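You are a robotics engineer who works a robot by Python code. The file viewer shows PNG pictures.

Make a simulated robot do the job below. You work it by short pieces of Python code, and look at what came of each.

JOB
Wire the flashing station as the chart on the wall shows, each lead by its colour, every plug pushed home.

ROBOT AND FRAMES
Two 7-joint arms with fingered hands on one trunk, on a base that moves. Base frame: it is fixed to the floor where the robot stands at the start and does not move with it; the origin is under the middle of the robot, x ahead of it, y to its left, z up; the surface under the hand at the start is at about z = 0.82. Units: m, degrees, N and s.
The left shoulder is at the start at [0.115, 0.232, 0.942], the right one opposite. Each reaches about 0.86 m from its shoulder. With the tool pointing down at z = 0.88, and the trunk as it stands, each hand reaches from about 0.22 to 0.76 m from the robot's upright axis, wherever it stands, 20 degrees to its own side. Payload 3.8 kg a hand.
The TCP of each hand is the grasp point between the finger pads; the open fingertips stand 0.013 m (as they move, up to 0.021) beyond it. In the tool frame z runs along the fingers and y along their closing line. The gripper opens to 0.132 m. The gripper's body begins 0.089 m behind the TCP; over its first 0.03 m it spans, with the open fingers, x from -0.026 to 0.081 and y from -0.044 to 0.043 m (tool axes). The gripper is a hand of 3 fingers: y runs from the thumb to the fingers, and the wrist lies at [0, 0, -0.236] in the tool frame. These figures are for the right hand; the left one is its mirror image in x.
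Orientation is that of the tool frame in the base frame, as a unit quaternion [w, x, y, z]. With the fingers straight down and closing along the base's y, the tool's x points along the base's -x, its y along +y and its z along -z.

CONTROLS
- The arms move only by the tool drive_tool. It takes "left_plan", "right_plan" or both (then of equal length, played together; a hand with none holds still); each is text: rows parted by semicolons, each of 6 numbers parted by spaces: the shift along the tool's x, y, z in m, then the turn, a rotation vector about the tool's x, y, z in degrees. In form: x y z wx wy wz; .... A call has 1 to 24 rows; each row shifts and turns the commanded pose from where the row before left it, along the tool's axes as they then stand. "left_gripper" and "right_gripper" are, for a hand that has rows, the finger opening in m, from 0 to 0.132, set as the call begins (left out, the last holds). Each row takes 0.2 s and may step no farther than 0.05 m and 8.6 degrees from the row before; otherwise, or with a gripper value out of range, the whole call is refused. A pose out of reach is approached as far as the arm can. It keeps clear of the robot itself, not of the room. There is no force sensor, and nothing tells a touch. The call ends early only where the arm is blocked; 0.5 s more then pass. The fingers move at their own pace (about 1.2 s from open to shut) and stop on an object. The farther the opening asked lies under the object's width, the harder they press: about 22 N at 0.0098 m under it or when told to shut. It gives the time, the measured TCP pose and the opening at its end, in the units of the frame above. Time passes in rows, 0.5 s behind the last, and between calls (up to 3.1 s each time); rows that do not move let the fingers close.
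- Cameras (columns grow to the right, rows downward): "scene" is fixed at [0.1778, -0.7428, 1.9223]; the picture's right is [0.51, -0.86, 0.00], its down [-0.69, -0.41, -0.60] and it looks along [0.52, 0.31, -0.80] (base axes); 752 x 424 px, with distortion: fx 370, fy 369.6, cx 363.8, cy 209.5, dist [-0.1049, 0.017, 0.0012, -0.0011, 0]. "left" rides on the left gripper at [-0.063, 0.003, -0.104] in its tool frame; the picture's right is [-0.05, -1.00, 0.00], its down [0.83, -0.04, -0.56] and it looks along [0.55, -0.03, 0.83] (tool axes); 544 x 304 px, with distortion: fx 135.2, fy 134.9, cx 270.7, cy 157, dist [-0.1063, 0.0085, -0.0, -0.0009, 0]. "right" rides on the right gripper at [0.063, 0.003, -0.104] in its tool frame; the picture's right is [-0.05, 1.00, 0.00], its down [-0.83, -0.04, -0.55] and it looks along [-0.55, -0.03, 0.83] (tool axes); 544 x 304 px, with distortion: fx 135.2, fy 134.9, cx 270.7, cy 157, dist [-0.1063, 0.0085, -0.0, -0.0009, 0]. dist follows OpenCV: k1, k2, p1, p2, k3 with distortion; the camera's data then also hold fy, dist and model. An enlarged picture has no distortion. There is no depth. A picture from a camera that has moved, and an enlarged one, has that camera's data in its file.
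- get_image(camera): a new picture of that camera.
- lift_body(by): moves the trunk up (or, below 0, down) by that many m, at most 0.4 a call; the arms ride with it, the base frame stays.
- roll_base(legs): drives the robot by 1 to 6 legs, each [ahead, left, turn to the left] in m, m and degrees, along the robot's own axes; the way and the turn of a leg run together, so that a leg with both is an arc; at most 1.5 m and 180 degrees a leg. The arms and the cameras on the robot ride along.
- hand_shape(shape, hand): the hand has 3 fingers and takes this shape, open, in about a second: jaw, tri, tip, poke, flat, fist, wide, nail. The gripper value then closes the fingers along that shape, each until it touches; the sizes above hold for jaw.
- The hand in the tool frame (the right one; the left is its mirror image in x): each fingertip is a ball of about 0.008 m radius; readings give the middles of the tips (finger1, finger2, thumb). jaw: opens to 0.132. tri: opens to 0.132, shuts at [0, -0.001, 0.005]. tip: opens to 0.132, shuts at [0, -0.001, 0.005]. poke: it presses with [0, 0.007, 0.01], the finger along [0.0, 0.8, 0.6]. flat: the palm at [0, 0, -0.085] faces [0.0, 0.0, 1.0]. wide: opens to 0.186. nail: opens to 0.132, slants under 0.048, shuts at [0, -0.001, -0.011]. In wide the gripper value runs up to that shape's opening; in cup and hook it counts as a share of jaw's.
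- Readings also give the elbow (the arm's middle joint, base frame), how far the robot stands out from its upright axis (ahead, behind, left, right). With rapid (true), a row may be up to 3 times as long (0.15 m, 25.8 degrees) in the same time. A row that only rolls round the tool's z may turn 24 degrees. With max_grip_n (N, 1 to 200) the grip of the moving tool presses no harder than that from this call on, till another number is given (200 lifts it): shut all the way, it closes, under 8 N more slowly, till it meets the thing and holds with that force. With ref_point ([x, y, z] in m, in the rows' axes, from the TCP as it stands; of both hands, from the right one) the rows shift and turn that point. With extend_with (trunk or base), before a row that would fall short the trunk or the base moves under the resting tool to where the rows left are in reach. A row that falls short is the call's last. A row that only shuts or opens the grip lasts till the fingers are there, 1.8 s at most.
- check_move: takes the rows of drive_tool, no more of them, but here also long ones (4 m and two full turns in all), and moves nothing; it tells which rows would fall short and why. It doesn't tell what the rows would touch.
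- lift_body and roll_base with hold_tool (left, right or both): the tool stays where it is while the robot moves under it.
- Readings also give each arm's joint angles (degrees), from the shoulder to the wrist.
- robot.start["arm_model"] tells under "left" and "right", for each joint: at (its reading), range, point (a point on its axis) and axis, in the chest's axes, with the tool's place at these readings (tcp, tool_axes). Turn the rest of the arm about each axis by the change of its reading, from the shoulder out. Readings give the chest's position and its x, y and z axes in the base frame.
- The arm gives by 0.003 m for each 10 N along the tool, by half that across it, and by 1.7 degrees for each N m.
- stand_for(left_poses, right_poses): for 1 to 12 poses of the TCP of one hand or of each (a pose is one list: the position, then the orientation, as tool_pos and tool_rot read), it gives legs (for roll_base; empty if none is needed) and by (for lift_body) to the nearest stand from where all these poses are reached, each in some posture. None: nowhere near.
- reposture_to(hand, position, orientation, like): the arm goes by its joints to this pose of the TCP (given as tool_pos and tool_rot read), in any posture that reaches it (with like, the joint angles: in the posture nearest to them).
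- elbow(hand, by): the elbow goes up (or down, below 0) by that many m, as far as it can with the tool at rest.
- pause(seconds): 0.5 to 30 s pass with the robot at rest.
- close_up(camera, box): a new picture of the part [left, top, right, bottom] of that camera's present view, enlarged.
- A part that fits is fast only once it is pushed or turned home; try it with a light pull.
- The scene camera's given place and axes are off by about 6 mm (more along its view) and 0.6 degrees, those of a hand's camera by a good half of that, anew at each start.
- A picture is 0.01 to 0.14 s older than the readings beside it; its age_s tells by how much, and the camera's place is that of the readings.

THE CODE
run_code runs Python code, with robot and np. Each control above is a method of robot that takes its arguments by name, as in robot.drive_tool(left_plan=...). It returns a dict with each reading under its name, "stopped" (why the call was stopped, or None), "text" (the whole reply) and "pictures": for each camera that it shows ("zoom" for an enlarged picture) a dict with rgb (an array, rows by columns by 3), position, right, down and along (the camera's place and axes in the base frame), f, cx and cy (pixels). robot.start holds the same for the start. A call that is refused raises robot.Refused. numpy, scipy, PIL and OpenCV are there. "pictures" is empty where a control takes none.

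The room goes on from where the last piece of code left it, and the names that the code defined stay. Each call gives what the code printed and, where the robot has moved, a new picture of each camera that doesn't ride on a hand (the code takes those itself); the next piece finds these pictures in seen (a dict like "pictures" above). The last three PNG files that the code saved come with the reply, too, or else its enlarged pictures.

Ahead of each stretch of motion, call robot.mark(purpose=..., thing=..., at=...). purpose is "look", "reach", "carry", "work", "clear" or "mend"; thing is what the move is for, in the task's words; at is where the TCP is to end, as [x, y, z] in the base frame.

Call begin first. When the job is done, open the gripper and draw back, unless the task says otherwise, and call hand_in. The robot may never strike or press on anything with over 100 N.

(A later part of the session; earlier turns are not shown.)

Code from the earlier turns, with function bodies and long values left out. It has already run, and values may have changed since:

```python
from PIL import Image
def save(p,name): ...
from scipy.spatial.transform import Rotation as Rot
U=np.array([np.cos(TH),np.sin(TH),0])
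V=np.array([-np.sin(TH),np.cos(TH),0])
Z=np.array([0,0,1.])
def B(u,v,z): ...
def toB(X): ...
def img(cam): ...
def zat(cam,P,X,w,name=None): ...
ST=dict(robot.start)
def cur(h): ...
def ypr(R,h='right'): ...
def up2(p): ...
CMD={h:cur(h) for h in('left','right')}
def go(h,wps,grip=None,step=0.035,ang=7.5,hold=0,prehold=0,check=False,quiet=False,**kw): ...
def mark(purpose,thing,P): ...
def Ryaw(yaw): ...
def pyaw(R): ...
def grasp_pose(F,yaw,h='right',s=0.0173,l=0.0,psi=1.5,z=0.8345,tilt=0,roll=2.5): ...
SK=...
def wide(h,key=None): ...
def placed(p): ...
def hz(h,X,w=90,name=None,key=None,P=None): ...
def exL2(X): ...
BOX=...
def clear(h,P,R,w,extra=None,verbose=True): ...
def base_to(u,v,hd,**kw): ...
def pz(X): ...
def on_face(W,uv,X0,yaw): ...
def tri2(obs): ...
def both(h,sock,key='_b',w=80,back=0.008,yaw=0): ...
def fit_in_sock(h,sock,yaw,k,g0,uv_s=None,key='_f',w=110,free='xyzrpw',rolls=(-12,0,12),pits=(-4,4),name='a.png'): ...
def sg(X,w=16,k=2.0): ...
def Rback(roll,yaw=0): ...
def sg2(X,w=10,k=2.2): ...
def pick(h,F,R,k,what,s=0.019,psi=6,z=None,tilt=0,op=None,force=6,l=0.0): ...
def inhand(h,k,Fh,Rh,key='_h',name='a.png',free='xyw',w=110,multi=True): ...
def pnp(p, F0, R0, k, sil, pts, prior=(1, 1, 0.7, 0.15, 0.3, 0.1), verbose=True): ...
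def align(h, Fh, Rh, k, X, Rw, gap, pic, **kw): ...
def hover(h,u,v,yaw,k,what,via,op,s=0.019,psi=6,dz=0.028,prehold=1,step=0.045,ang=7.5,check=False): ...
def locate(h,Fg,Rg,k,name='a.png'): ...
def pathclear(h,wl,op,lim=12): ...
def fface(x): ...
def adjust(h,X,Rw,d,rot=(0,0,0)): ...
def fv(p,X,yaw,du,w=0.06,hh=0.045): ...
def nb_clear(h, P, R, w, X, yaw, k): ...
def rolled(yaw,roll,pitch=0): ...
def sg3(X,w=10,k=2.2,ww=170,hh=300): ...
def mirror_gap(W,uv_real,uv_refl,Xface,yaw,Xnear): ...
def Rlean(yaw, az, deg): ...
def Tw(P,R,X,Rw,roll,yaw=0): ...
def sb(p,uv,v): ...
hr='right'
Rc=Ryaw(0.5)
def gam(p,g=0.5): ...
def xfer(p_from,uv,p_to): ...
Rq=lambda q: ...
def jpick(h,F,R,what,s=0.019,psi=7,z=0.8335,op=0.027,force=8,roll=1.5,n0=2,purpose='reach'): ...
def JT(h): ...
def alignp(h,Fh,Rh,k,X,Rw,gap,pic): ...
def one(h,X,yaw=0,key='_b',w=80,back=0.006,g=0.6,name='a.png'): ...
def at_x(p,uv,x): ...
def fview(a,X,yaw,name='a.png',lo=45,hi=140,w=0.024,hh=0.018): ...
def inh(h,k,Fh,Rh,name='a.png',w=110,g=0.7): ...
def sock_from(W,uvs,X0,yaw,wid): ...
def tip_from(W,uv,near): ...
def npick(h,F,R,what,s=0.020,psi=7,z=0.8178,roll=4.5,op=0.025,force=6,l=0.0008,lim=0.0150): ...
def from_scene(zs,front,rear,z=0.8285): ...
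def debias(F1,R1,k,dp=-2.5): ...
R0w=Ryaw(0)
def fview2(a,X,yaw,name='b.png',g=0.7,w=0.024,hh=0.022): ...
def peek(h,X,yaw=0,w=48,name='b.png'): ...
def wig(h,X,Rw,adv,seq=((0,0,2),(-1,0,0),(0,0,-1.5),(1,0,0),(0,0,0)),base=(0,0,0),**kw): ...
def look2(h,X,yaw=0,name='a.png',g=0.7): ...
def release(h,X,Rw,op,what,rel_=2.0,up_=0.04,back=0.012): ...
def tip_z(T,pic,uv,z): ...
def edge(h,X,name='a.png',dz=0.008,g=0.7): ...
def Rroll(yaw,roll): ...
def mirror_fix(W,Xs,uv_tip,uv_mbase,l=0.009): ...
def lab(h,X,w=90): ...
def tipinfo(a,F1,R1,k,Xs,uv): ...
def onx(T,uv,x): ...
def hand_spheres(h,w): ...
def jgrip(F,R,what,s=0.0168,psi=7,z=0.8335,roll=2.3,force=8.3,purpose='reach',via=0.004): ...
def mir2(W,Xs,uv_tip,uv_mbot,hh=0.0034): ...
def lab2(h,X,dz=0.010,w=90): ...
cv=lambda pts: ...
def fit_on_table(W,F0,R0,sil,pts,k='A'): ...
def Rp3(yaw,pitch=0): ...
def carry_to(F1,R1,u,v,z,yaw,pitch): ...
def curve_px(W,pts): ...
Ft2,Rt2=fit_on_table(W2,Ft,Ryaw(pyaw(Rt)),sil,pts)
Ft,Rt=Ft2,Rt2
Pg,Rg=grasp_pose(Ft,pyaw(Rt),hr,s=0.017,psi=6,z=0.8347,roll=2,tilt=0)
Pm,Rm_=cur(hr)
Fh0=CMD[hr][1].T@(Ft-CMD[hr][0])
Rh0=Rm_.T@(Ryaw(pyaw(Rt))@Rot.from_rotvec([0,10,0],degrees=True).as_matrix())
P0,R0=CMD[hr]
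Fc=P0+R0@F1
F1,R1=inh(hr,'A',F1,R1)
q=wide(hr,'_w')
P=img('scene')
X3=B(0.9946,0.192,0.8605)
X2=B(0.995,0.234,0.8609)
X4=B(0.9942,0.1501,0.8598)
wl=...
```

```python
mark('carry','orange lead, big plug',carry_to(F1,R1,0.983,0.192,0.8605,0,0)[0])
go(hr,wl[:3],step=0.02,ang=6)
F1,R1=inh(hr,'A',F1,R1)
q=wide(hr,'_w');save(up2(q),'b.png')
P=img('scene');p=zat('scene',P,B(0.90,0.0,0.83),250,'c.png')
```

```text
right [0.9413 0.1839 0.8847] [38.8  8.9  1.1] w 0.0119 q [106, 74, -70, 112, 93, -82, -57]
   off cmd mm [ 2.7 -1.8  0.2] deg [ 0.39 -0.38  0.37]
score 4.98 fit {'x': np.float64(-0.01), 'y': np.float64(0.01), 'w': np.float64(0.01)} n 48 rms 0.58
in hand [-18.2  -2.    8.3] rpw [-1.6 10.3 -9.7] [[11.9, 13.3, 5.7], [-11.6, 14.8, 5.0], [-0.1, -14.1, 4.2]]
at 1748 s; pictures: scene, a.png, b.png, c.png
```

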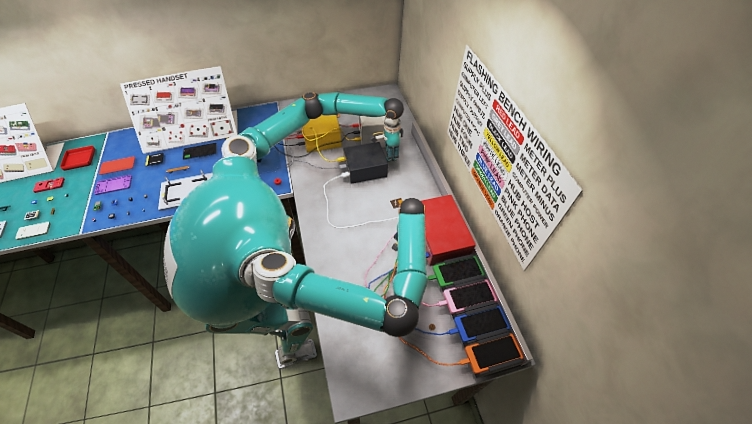

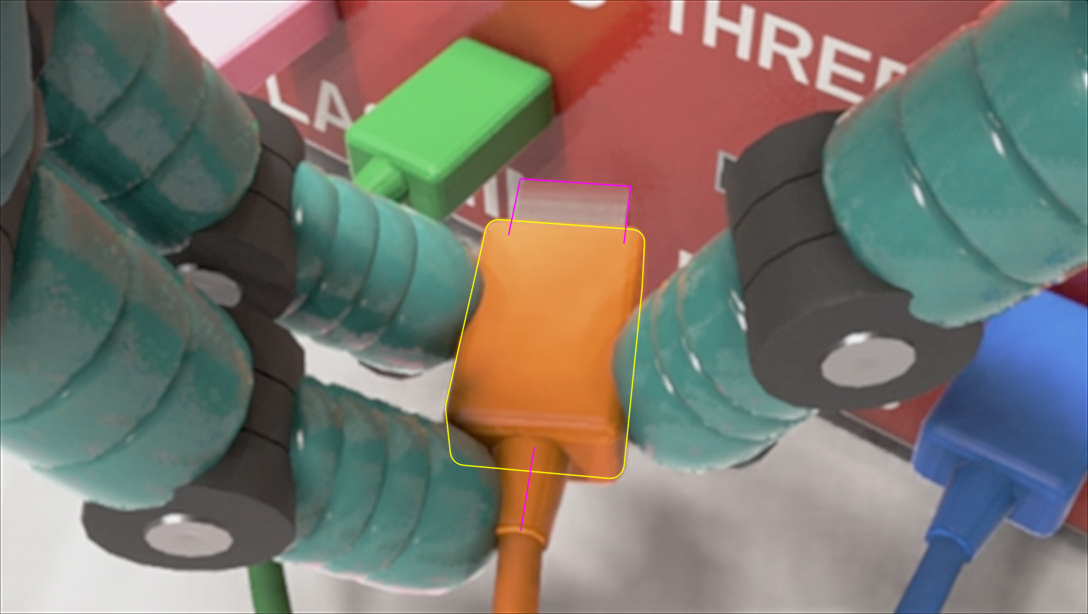

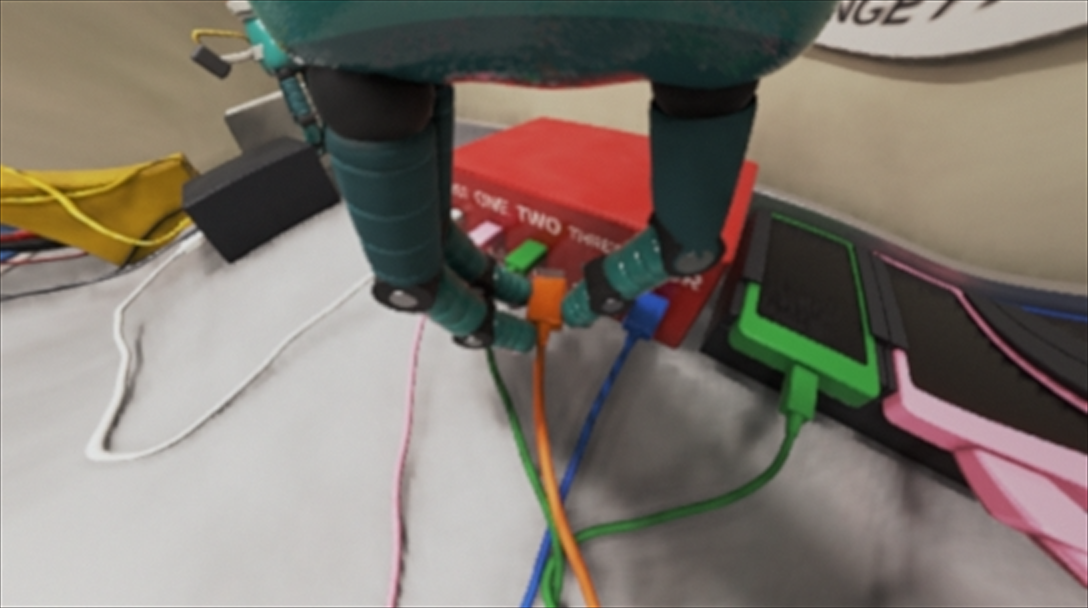

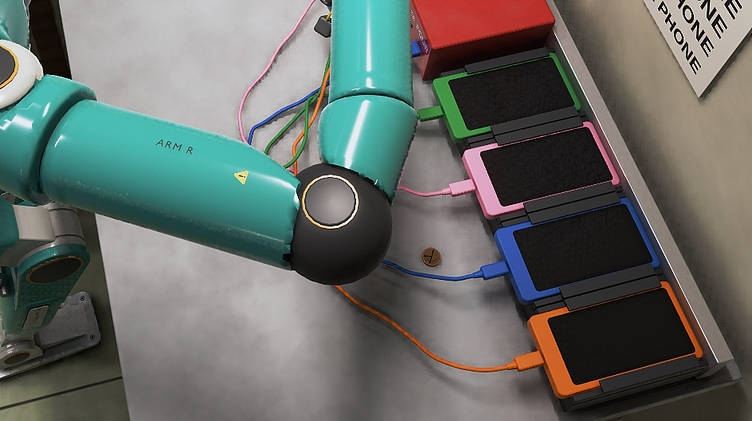

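```python
wl=[carry_to(F1,R1,0.968,0.195,0.873,9,0),carry_to(F1,R1,0.9765,0.1925,0.8615,0,0)]
go(hr,wl,step=0.012,ang=6)
F1,R1=inh(hr,'A',F1,R1,name='b.png')
a=hz(hr,X3-0.014*U,120,'a.png','_z')
```

```text
right [0.9607 0.1875 0.865 ] [ 9.9  10.5   0.72] w 0.0119 q [107, 70, -73, 110, 86, -82, -26]
   off cmd mm [ 3.7 -3.6 -1.4] deg [ 0.08 -0.15  0.08]
score 4.99 fit {'x': np.float64(0.0), 'y': np.float64(-0.01), 'w': np.float64(-0.06)} n 49 rms 0.54
in hand [-18.2  -2.1   8.2] rpw [ -1.6  10.2 -10. ] [[11.9, 13.3, 5.7], [-11.6, 14.8, 5.0], [-0.1, -14.1, 4.2]]
at 1755 s; pictures: scene, b.png, a.png
```

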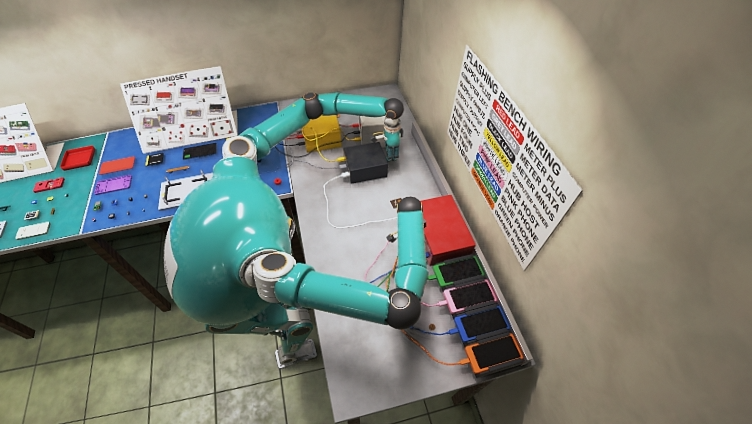

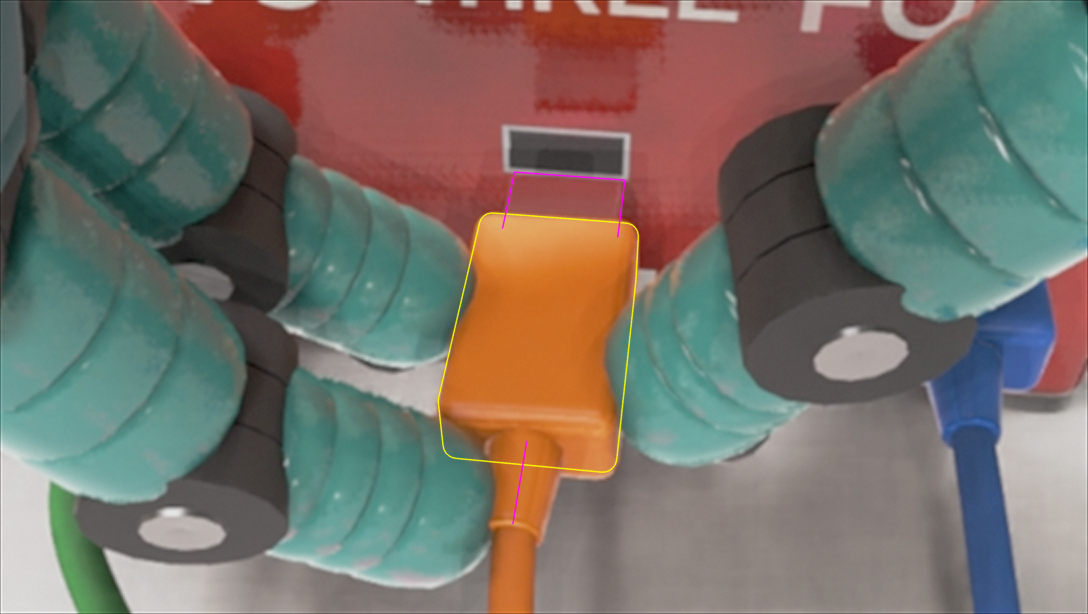

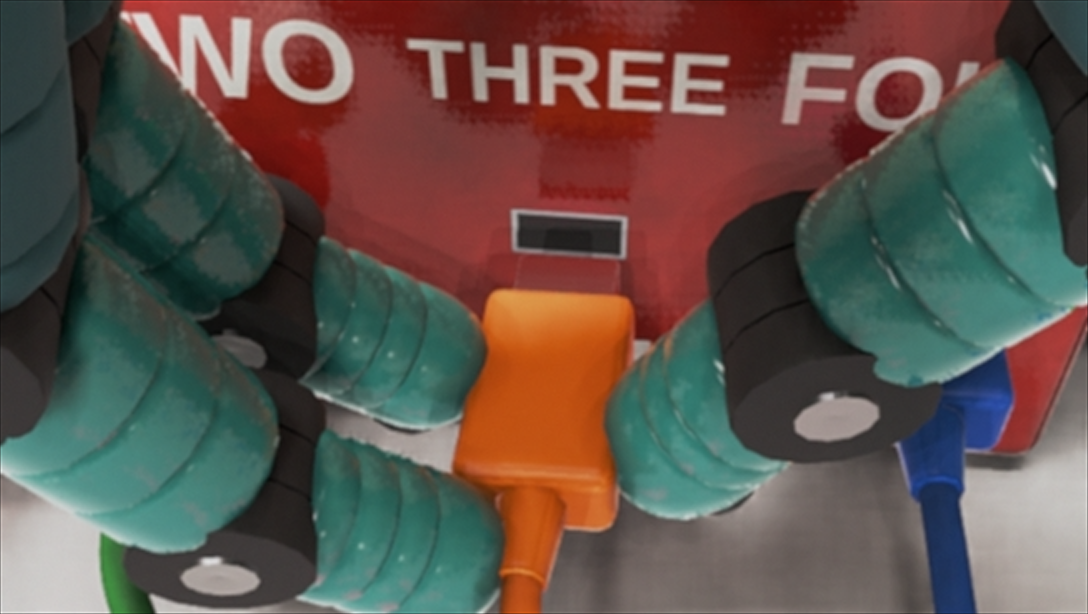

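```python
W=placed(a)
Xs=sock_from(W,[(511,209),(628,216),(512,251),(626,259)],X3,0,14.39);print(toB(Xs).round(4))
tipinfo(a,F1,R1,'A',Xs,(570,257))
a2=hz(hr,X3-0.005*U,48,None,'_z');save(up2(gam(placed(a2),0.8)),'a.png')
```

```text
[0.9917 0.1932 0.8605]
tip top - sock [-6.4 -0.8  1.8] model [-6.2 -0.9  2.1] ray [ 0.75  0.08 -0.65] rot [-0.1 -0.2 -0.2]
at 1758 s; pictures: a.png
```

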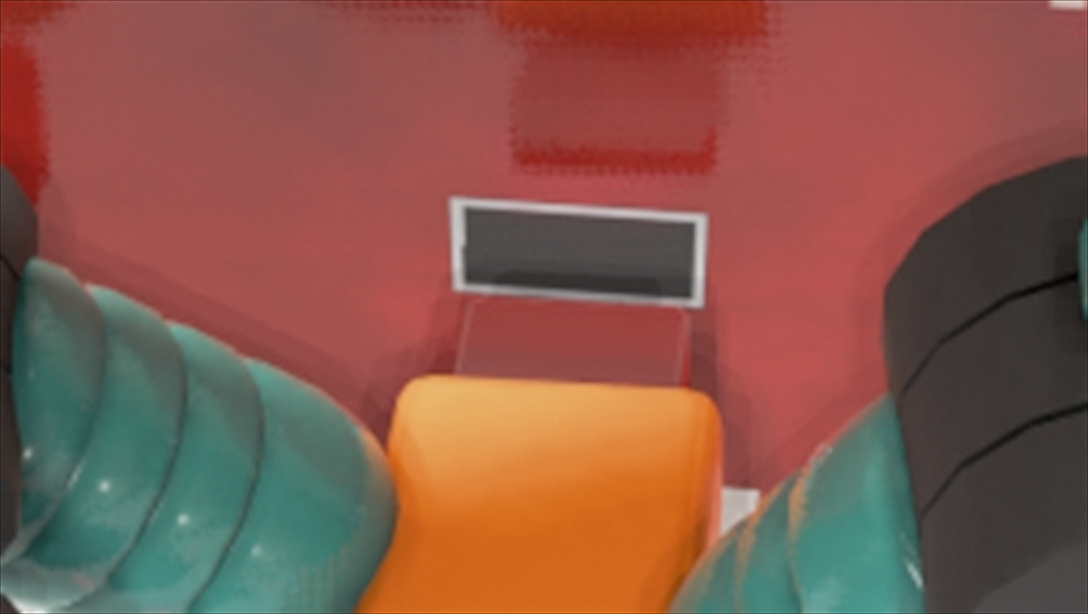

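```python
W=placed(a2)
Xs2=sock_from(W,[(450,197),(709,213),(454,292),(704,307)],X3,0,14.39);print(toB(Xs2).round(4))
tipinfo(a2,F1,R1,'A',Xs2,(577,303))
mir2(W,Xs2,(577,303),(614,174))
```

```text
[0.9923 0.1934 0.8602]
tip top - sock [-6.9 -0.7  2.3] model [-6.8 -1.1  2.4] ray [ 0.76  0.08 -0.65] rot [-0.1 -0.2 -0.2]
mirror: tip top [-7.8 -0.8  3. ] mirror bottom [ 7.8 -1.2 -0.3]
at 1758 s; pictures: none, as the robot has not moved
```

```python
Xs=(Xs+Xs2)/2
go(hr,[adjust(hr,Xs,R0w,(4.2,0.9,-0.5))],hold=1)
a2=hz(hr,Xs-0.002*U,48,None,'_z');save(up2(gam(placed(a2),0.8)),'a.png')
a=peek(hr,Xs)
```

```text
right [0.9654 0.1903 0.867 ] [10.   10.39  0.68] w 0.0119 q [107, 70, -73, 109, 86, -82, -26]
   off cmd mm [ 4.2 -1.7  1.1] deg [ 0.02 -0.05  0.18]
lag -4.3 [ 4.4 -1.6 -0.7] cam [-110.  -11.   94.] [[11.9, 13.3, 5.7], [-11.6, 14.8, 5.0], [-0.1, -14.1, 4.2]]
at 1763 s; pictures: scene, a.png, b.png
```

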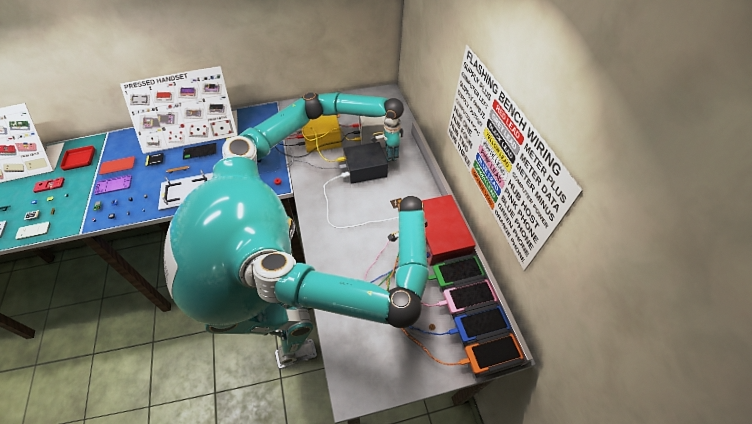

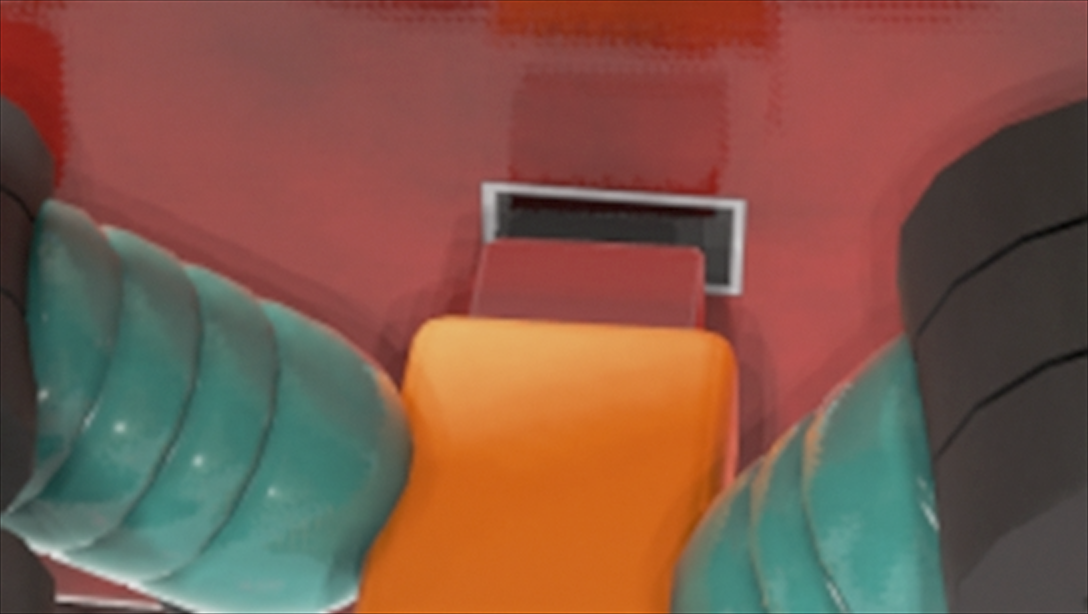

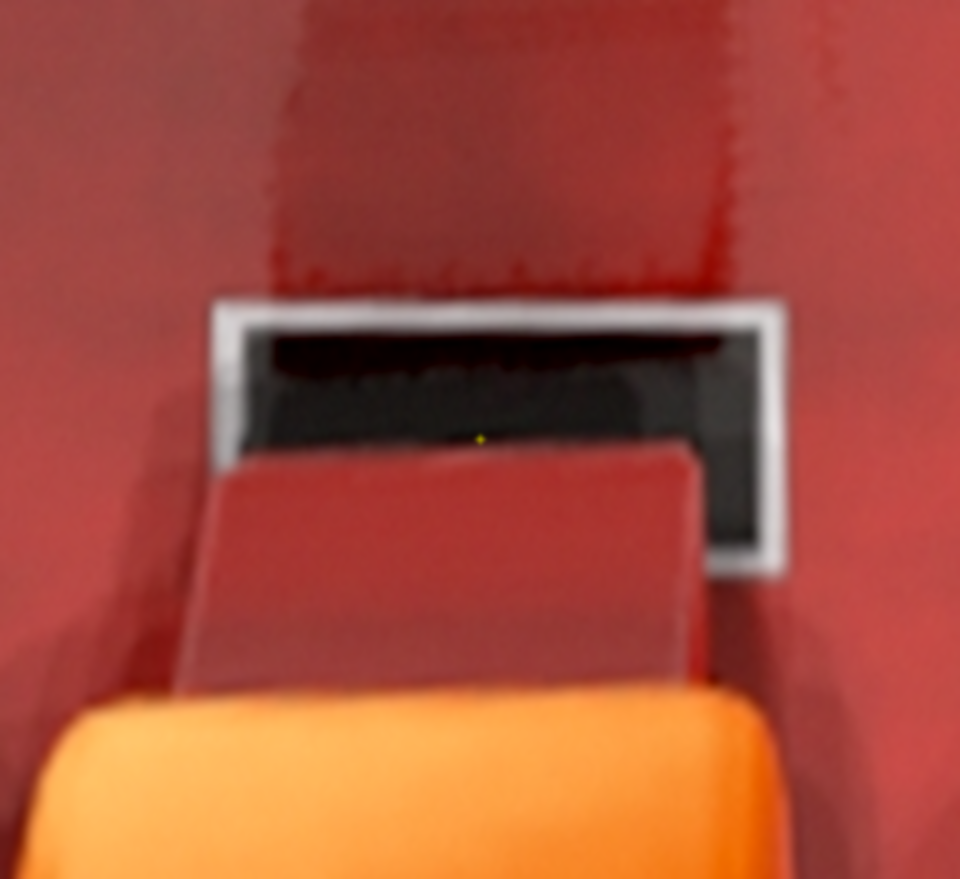

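```python
Xs=Xs-0.0005*V
w1=adjust(hr,Xs-0.003*U,R0w,(1.6,-0.45,-0.55),rot=(2.0,0,0))
w2=(w1[0]+0.0031*U,w1[1])
mark('work','orange lead, big plug into HUB THREE',w2[0]+0.007*U)
go(hr,[w1,w1,w2],hold=1)
a=peek(hr,Xs)
im=lab2(hr,Xs);Image.fromarray(im).save('a.png')
```

```text
right [0.9691 0.1898 0.8644] [ 9.94 10.86  2.64] w 0.0119 q [106, 71, -72, 109, 86, -80, -28]
   off cmd mm [ 3.2 -1.6 -0.9] deg [ 0.03 -0.17  0.1 ]
lag -2.7 [ 2.2 -0.5 -1.5] cam [-105.  -15.   93.] [[11.9, 13.3, 5.7], [-11.6, 14.8, 5.0], [-0.1, -14.1, 4.2]]
lag -2.7 [[11.9, 13.3, 5.7], [-11.6, 14.8, 5.0], [-0.1, -14.1, 4.2]]
at 1768 s; pictures: scene, b.png, a.png
```

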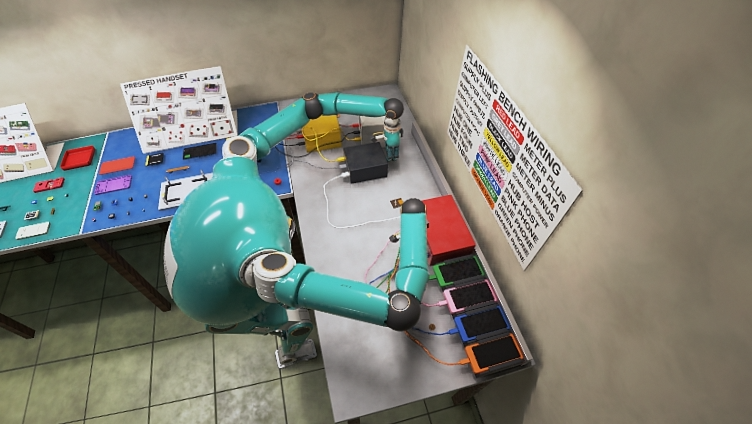

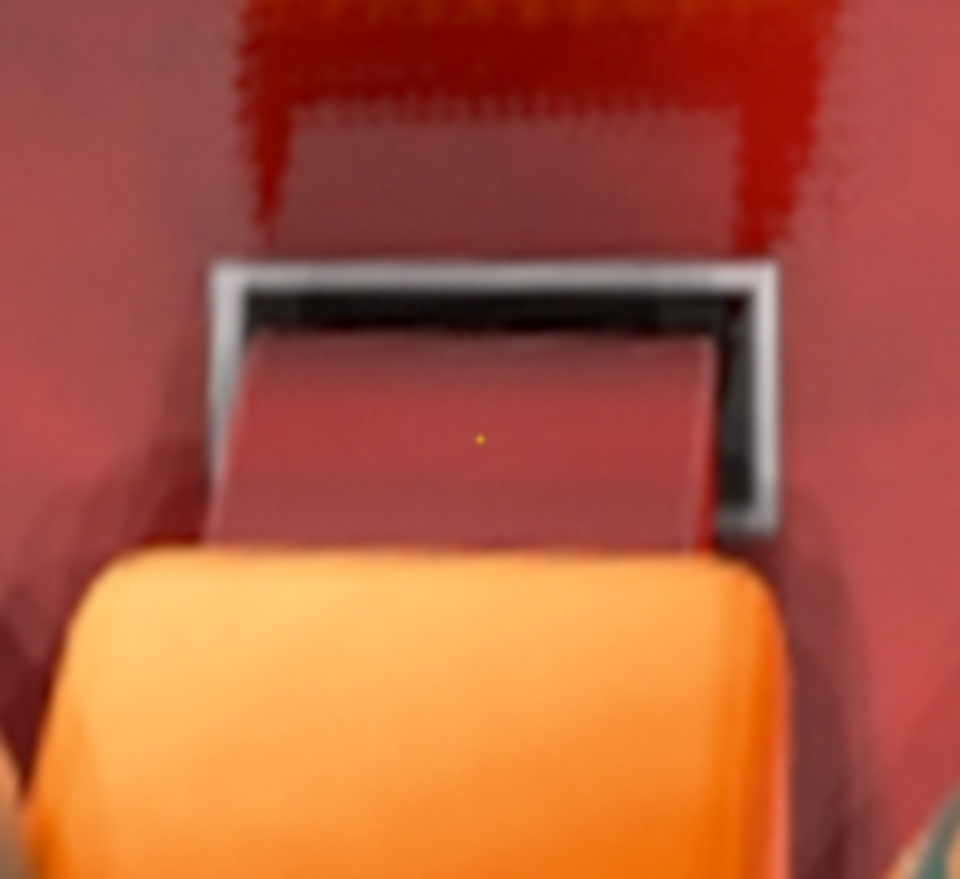

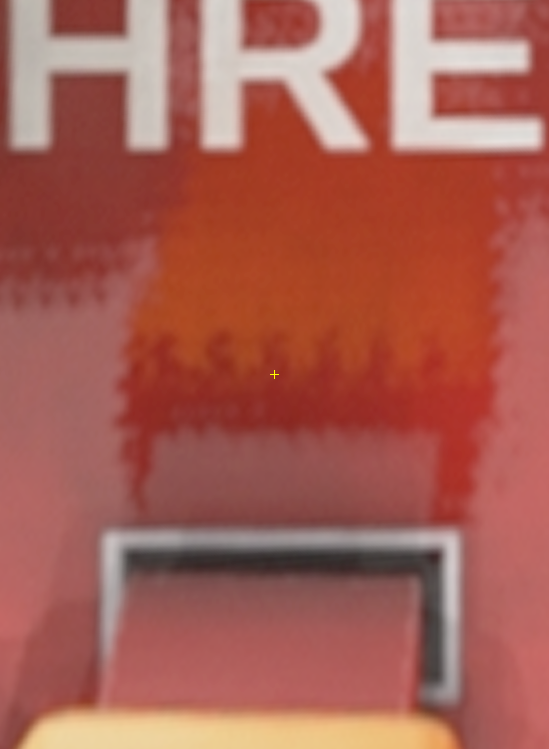

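```python
go(hr,[adjust(hr,Xs,R0w,(1.6,-0.25,0))],quiet=True)
go(hr,[],grip=0.0,hold=1,max_grip_n=15,quiet=True)
print(np.round(np.array(ST[hr+'_fingertips'])*1e3,1).tolist())
SEQ=((0,0,1.5),(-1,0,0),(0,0,-1.5),(1,0,0),(0,0,0))
wig(hr,Xs,R0w,5.5,seq=SEQ)
F1b,R1b=inh(hr,'A',F1,R1,name='b.png')
im=lab2(hr,Xs);Image.fromarray(im).save('a.png')
```

```text
[[12.0, 11.7, 5.4], [-11.6, 14.8, 5.0], [-0.4, -13.2, 3.4]]
right [0.9733 0.1892 0.865 ] [10.2  10.99  3.02] w 0.0118 q [106, 70, -72, 108, 87, -80, -28]
   off cmd mm [ 0.3 -1.9 -0.3] deg [ 0.43 -0.23  0.35]
score 4.82 fit {'x': np.float64(-0.01), 'y': np.float64(0.02), 'w': np.float64(0.03)} n 45 rms 0.75
in hand [-18.1  -1.7   8.2] rpw [-1.6 10.3 -9.8] [[11.8, 13.0, 5.6], [-11.6, 14.8, 5.0], [-0.4, -13.2, 3.4]]
lag -0.4 [[11.8, 13.0, 5.6], [-11.6, 14.8, 5.0], [-0.4, -13.2, 3.4]]
at 1777 s; pictures: scene, b.png, a.png
```

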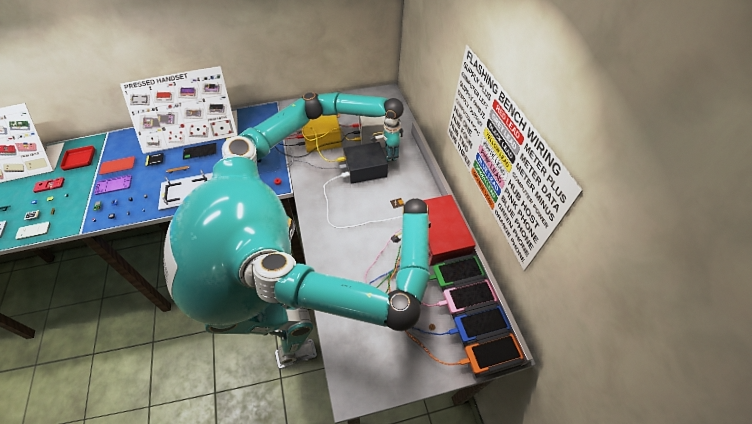

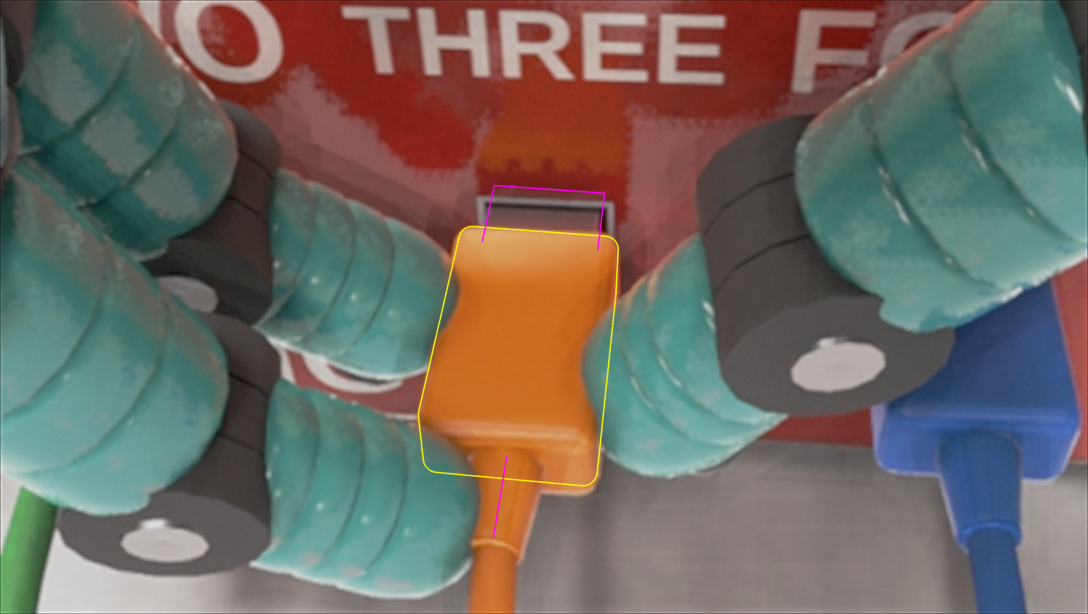

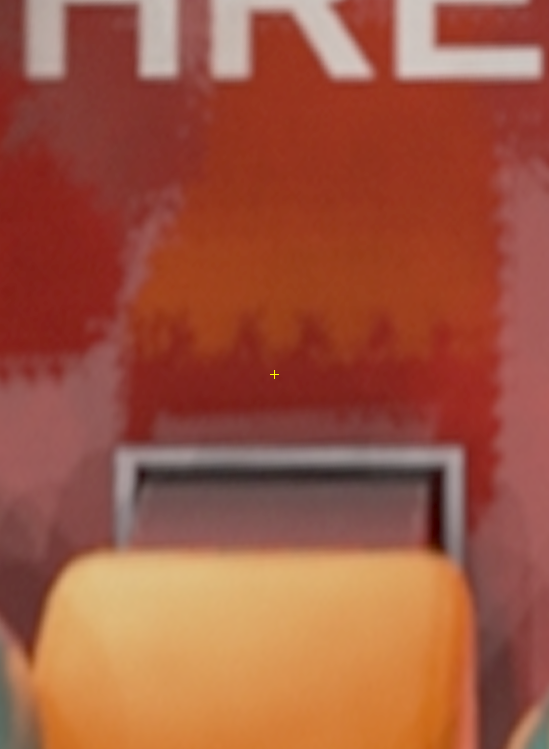

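```python
wig(hr,Xs,R0w,5.5,seq=SEQ)
F1b,R1b=inh(hr,'A',F1b,R1b,name='b.png')
im=lab2(hr,Xs);Image.fromarray(im).save('a.png')
```

```text
right [0.9777 0.1881 0.865 ] [10.41 10.73  2.67] w 0.0118 q [106, 70, -73, 106, 87, -79, -30]
   off cmd mm [-0.8 -3.  -0.3] deg [ 0.04 -0.04  0.58]
score 5.0 fit {'x': np.float64(-0.0), 'y': np.float64(0.01), 'w': np.float64(0.05)} n 45 rms 0.7
in hand [-17.9  -1.7   8.2] rpw [-1.5 10.3 -9.6] [[12.4, 12.5, 4.3], [-11.6, 14.8, 5.0], [-0.4, -13.2, 3.4]]
lag 1.0 [[12.4, 12.5, 4.3], [-11.6, 14.8, 5.0], [-0.4, -13.2, 3.4]]
at 1784 s; pictures: scene, b.png, a.png
```

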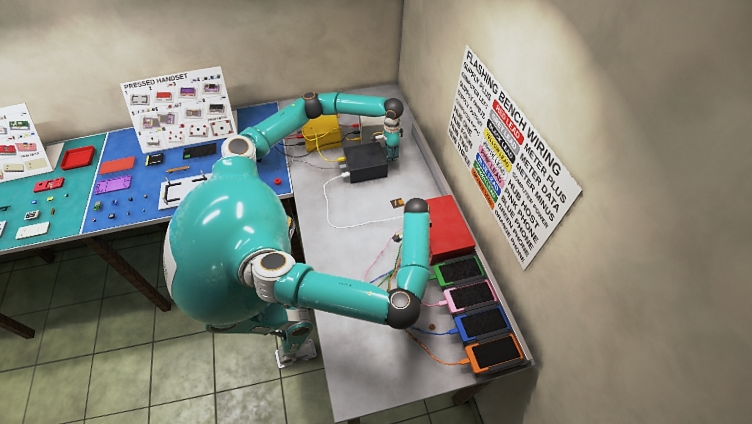

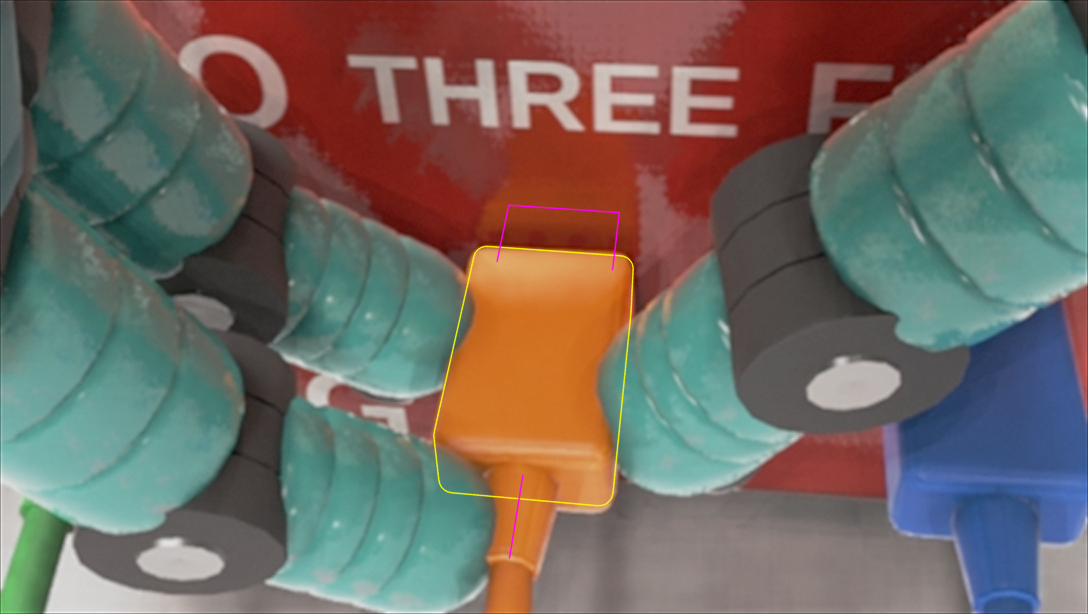

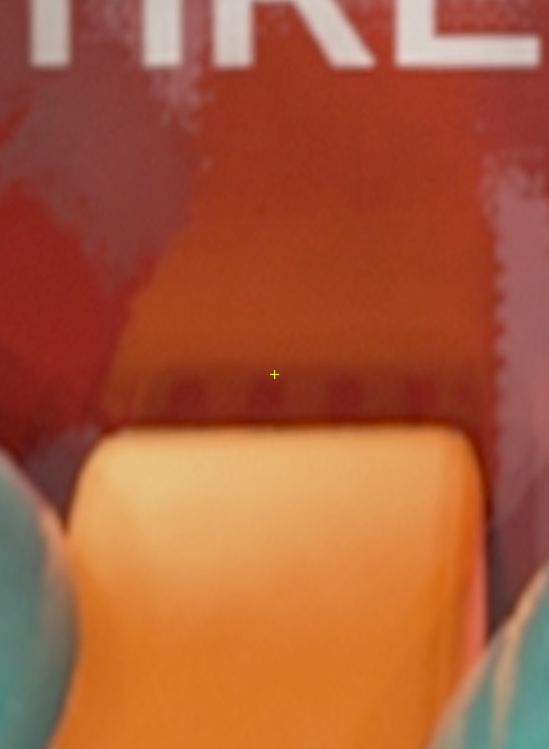

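```python
im0=im
wig(hr,Xs,R0w,3.0,seq=((0,0,1.2),(0,0,-1.2),(0,0,0)))
F1b,R1b=inh(hr,'A',F1b,R1b,name='b.png')
im=lab2(hr,Xs);Image.fromarray(np.hstack([im0,im])).save('a.png')
```

```text
right [0.9782 0.1881 0.8646] [10.28 10.4   2.58] w 0.0119 q [106, 70, -73, 106, 87, -80, -30]
   off cmd mm [-3.4 -3.  -0.7] deg [-0.11  0.27  0.47]
score 4.89 fit {'x': np.float64(0.01), 'y': np.float64(0.01), 'w': np.float64(0.06)} n 45 rms 0.75
in hand [-17.9  -1.7   8.2] rpw [-1.5 10.3 -9.7] [[11.9, 13.5, 4.7], [-11.6, 14.8, 5.0], [-0.4, -13.2, 3.4]]
lag 3.5 [[11.9, 13.5, 4.7], [-11.6, 14.8, 5.0], [-0.4, -13.2, 3.4]]
at 1791 s; pictures: scene, b.png, a.png
```

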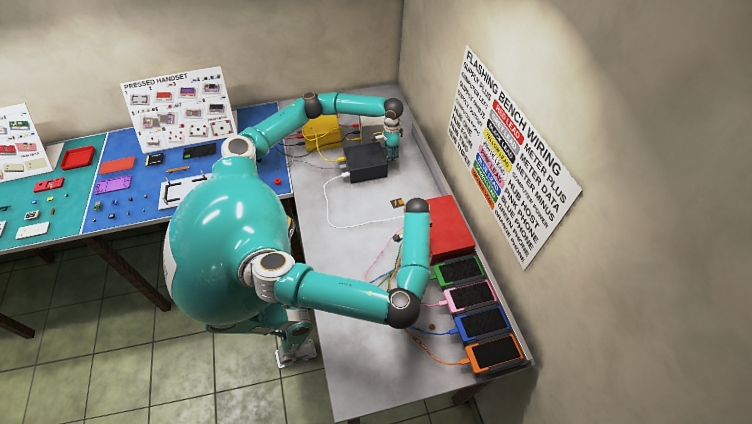

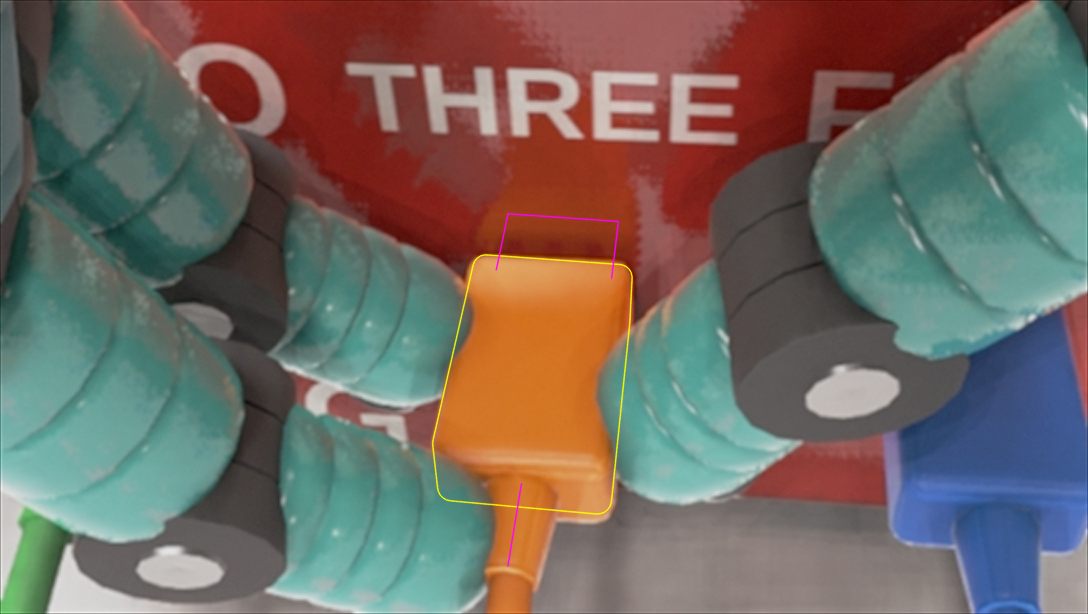

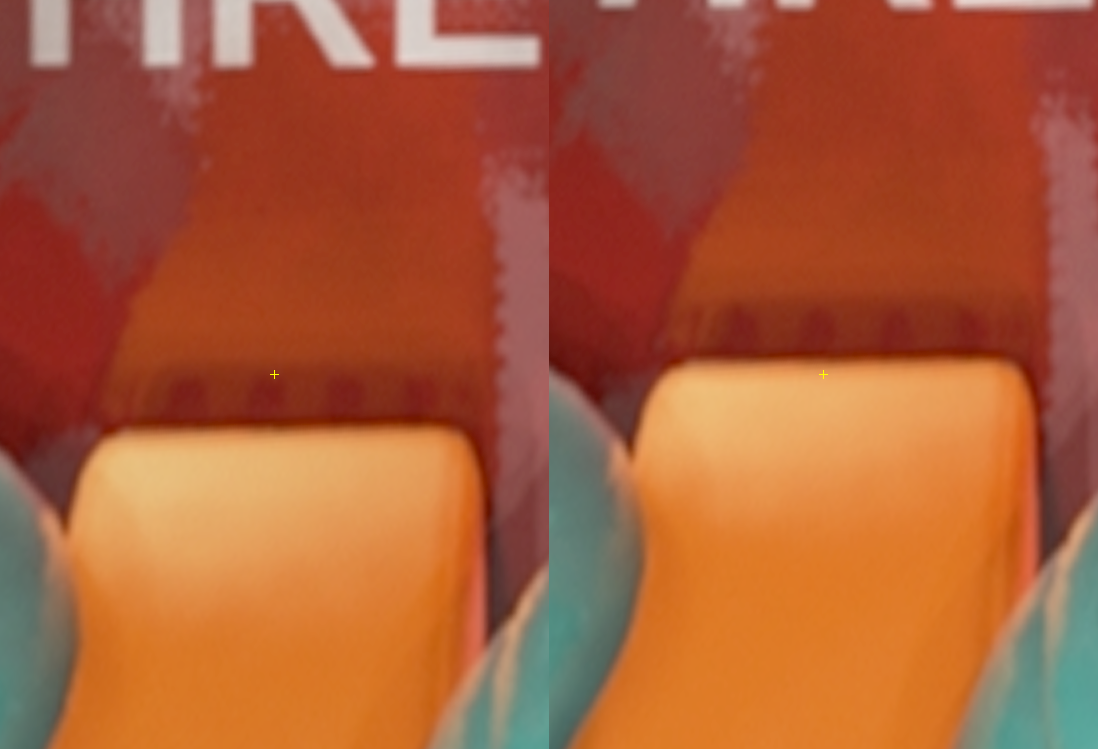

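```python
mark('work','orange lead, big plug: light pull',CMD[hr][0]-0.0105*U)
go(hr,[adjust(hr,Xs,R0w,(-10.5,0,0))],step=0.004,hold=1)
F1b,R1b=inh(hr,'A',F1b,R1b,name='b.png')
im1=im;im=lab2(hr,Xs);Image.fromarray(np.hstack([im0,im])).save('a.png')
```

```text
right [0.9763 0.1891 0.865 ] [ 9.95 11.19  2.75] w 0.0114 q [106, 70, -73, 107, 86, -79, -28]
   off cmd mm [ 5.3 -2.  -0.3] deg [ 0.19 -0.47  0.1 ]
score 5.0 fit {'x': np.float64(0.01), 'y': np.float64(0.01), 'w': np.float64(0.03)} n 44 rms 0.57
in hand [-18.3  -1.5   8.3] rpw [-1.5 10.3 -8.9] [[11.7, 11.7, 4.6], [-11.6, 14.8, 5.0], [0.6, -13.2, 4.0]]
lag -4.9 [[11.7, 11.7, 4.6], [-11.6, 14.8, 5.0], [0.6, -13.2, 4.0]]
at 1797 s; pictures: scene, b.png, a.png
```

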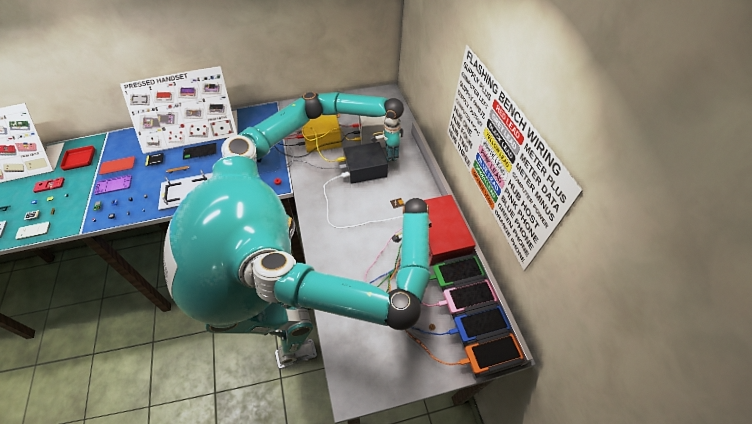

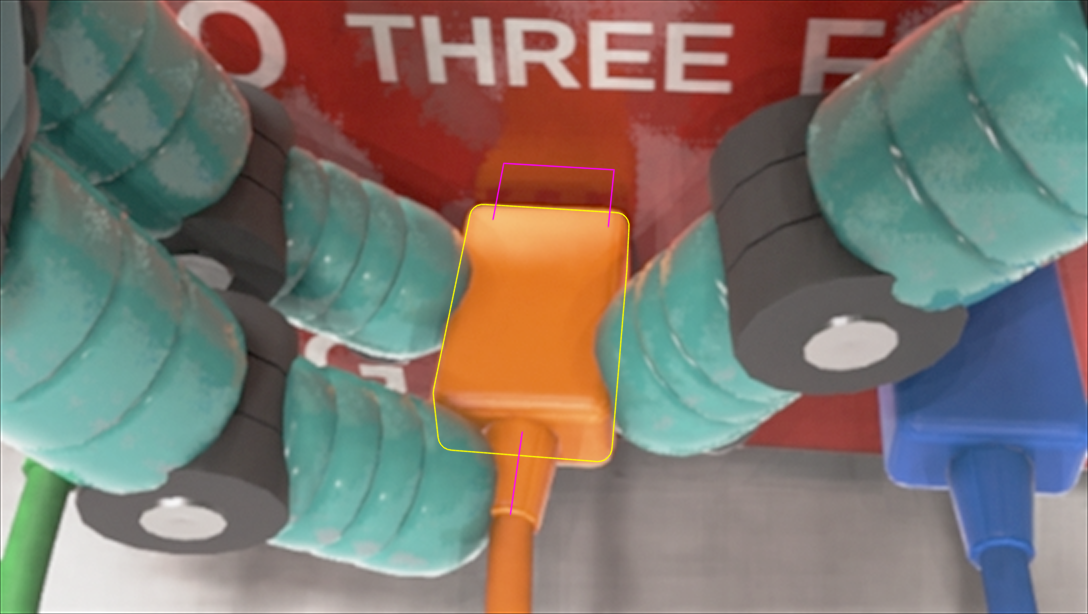

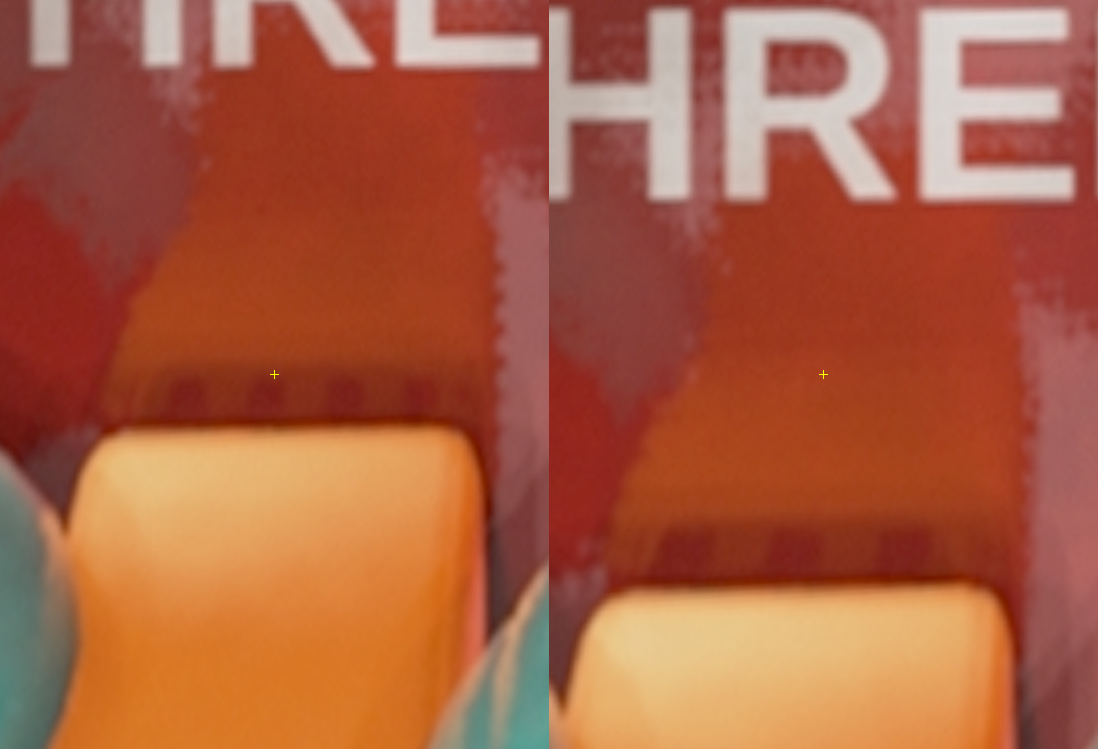

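```python
print({k:(toB(v[0]).round(3),)+tuple(v[1:]) for k,v in BOX.items()})
print({k:(toB(v).round(4) if isinstance(v,np.ndarray) and v.shape==(3,) else v) for k,v in SK.items()})
P=img('scene');p=zat('scene',P,B(0.80,0.61,0.85),125,'a.png');p=zat('scene',P,B(0.80,0.66,0.85),250,'b.png')
print(ST['left_elbow'] if 'left_elbow' in ST else [k for k in ST])
print(Rc)
```

```text
{'supply': (array([0.917, 0.79 , 0.   ]), -6.7, 0.15, 0.141, 0.9465), 'meter': (array([0.68 , 0.824, 0.   ]), -0.8, 0.152, 0.131, 0.914), 'computer': (array([0.821, 0.606, 0.   ]), 0.5, 0.15, 0.131, 0.9), 'hub': (array([0.997, 0.232, 0.   ]), 0, 0.15, 0.215, 0.899), 'phones': (array([ 0.997, -0.069,  0.   ]), 0, 0.15, 0.38, 0.868), 'rail': (array([1.15, 0.3 , 0.  ]), 0, 0.1, 1.0, 0.88), 'wallL': (array([-0.   ,  1.255,  0.   ]), 0, 1.3, 0.2, 2.0)}
{'or': array([ 0.9954, -0.2036,  0.8577]), 'bl': array([ 0.9966, -0.1137,  0.8592]), 'pk': array([ 0.9962, -0.0233,  0.8601]), 'gr': array([0.9945, 0.0657, 0.8611]), 'h4': array([0.9942, 0.1501, 0.8598]), 'h3': array([0.9966, 0.1903, 0.8593]), 'grA': array([ 0.8547, -0.1208,  0.8255]), 'grC': array([ 0.8316, -0.1672,  0.825 ]), 'blA': array([ 0.9583, -0.1626,  0.8256]), 'blC2': array([ 0.9082, -0.1568,  0.8249]), 'cR': array([0.8231, 0.565 , 0.8591]), 'cL': array([0.8192, 0.6057, 0.8612]), 'cP': array([0.8188, 0.6466, 0.8601]), 'h2': array([0.995 , 0.234 , 0.8609]), 'h1': array([0.9958, 0.2762, 0.8614]), 'hH': array([0.9964, 0.3193, 0.8591]), 'whA': array([0.856 , 0.3225, 0.829 ]), 'whC': array([0.8731, 0.2661, 0.8285]), 'sM': array([0.9169, 0.7904, 0.8611]), 'sP': array([0.9223, 0.835 , 0.8599]), 'sO': array([0.9116, 0.7462, 0.8607]), 'mP': array([0.6795, 0.8223, 0.8603]), 'mM': array([0.6756, 0.7795, 0.8611]), 'mD': array([0.675 , 0.8635, 0.8611])}
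[1.0197, -0.0134, 1.0901]
[[ 0.70710678  0.70710678  0.        ]
 [-0.70710678  0.70710678  0.        ]
 [ 0.         -0.          1.        ]]
at 1800 s; pictures: a.png, b.png
```

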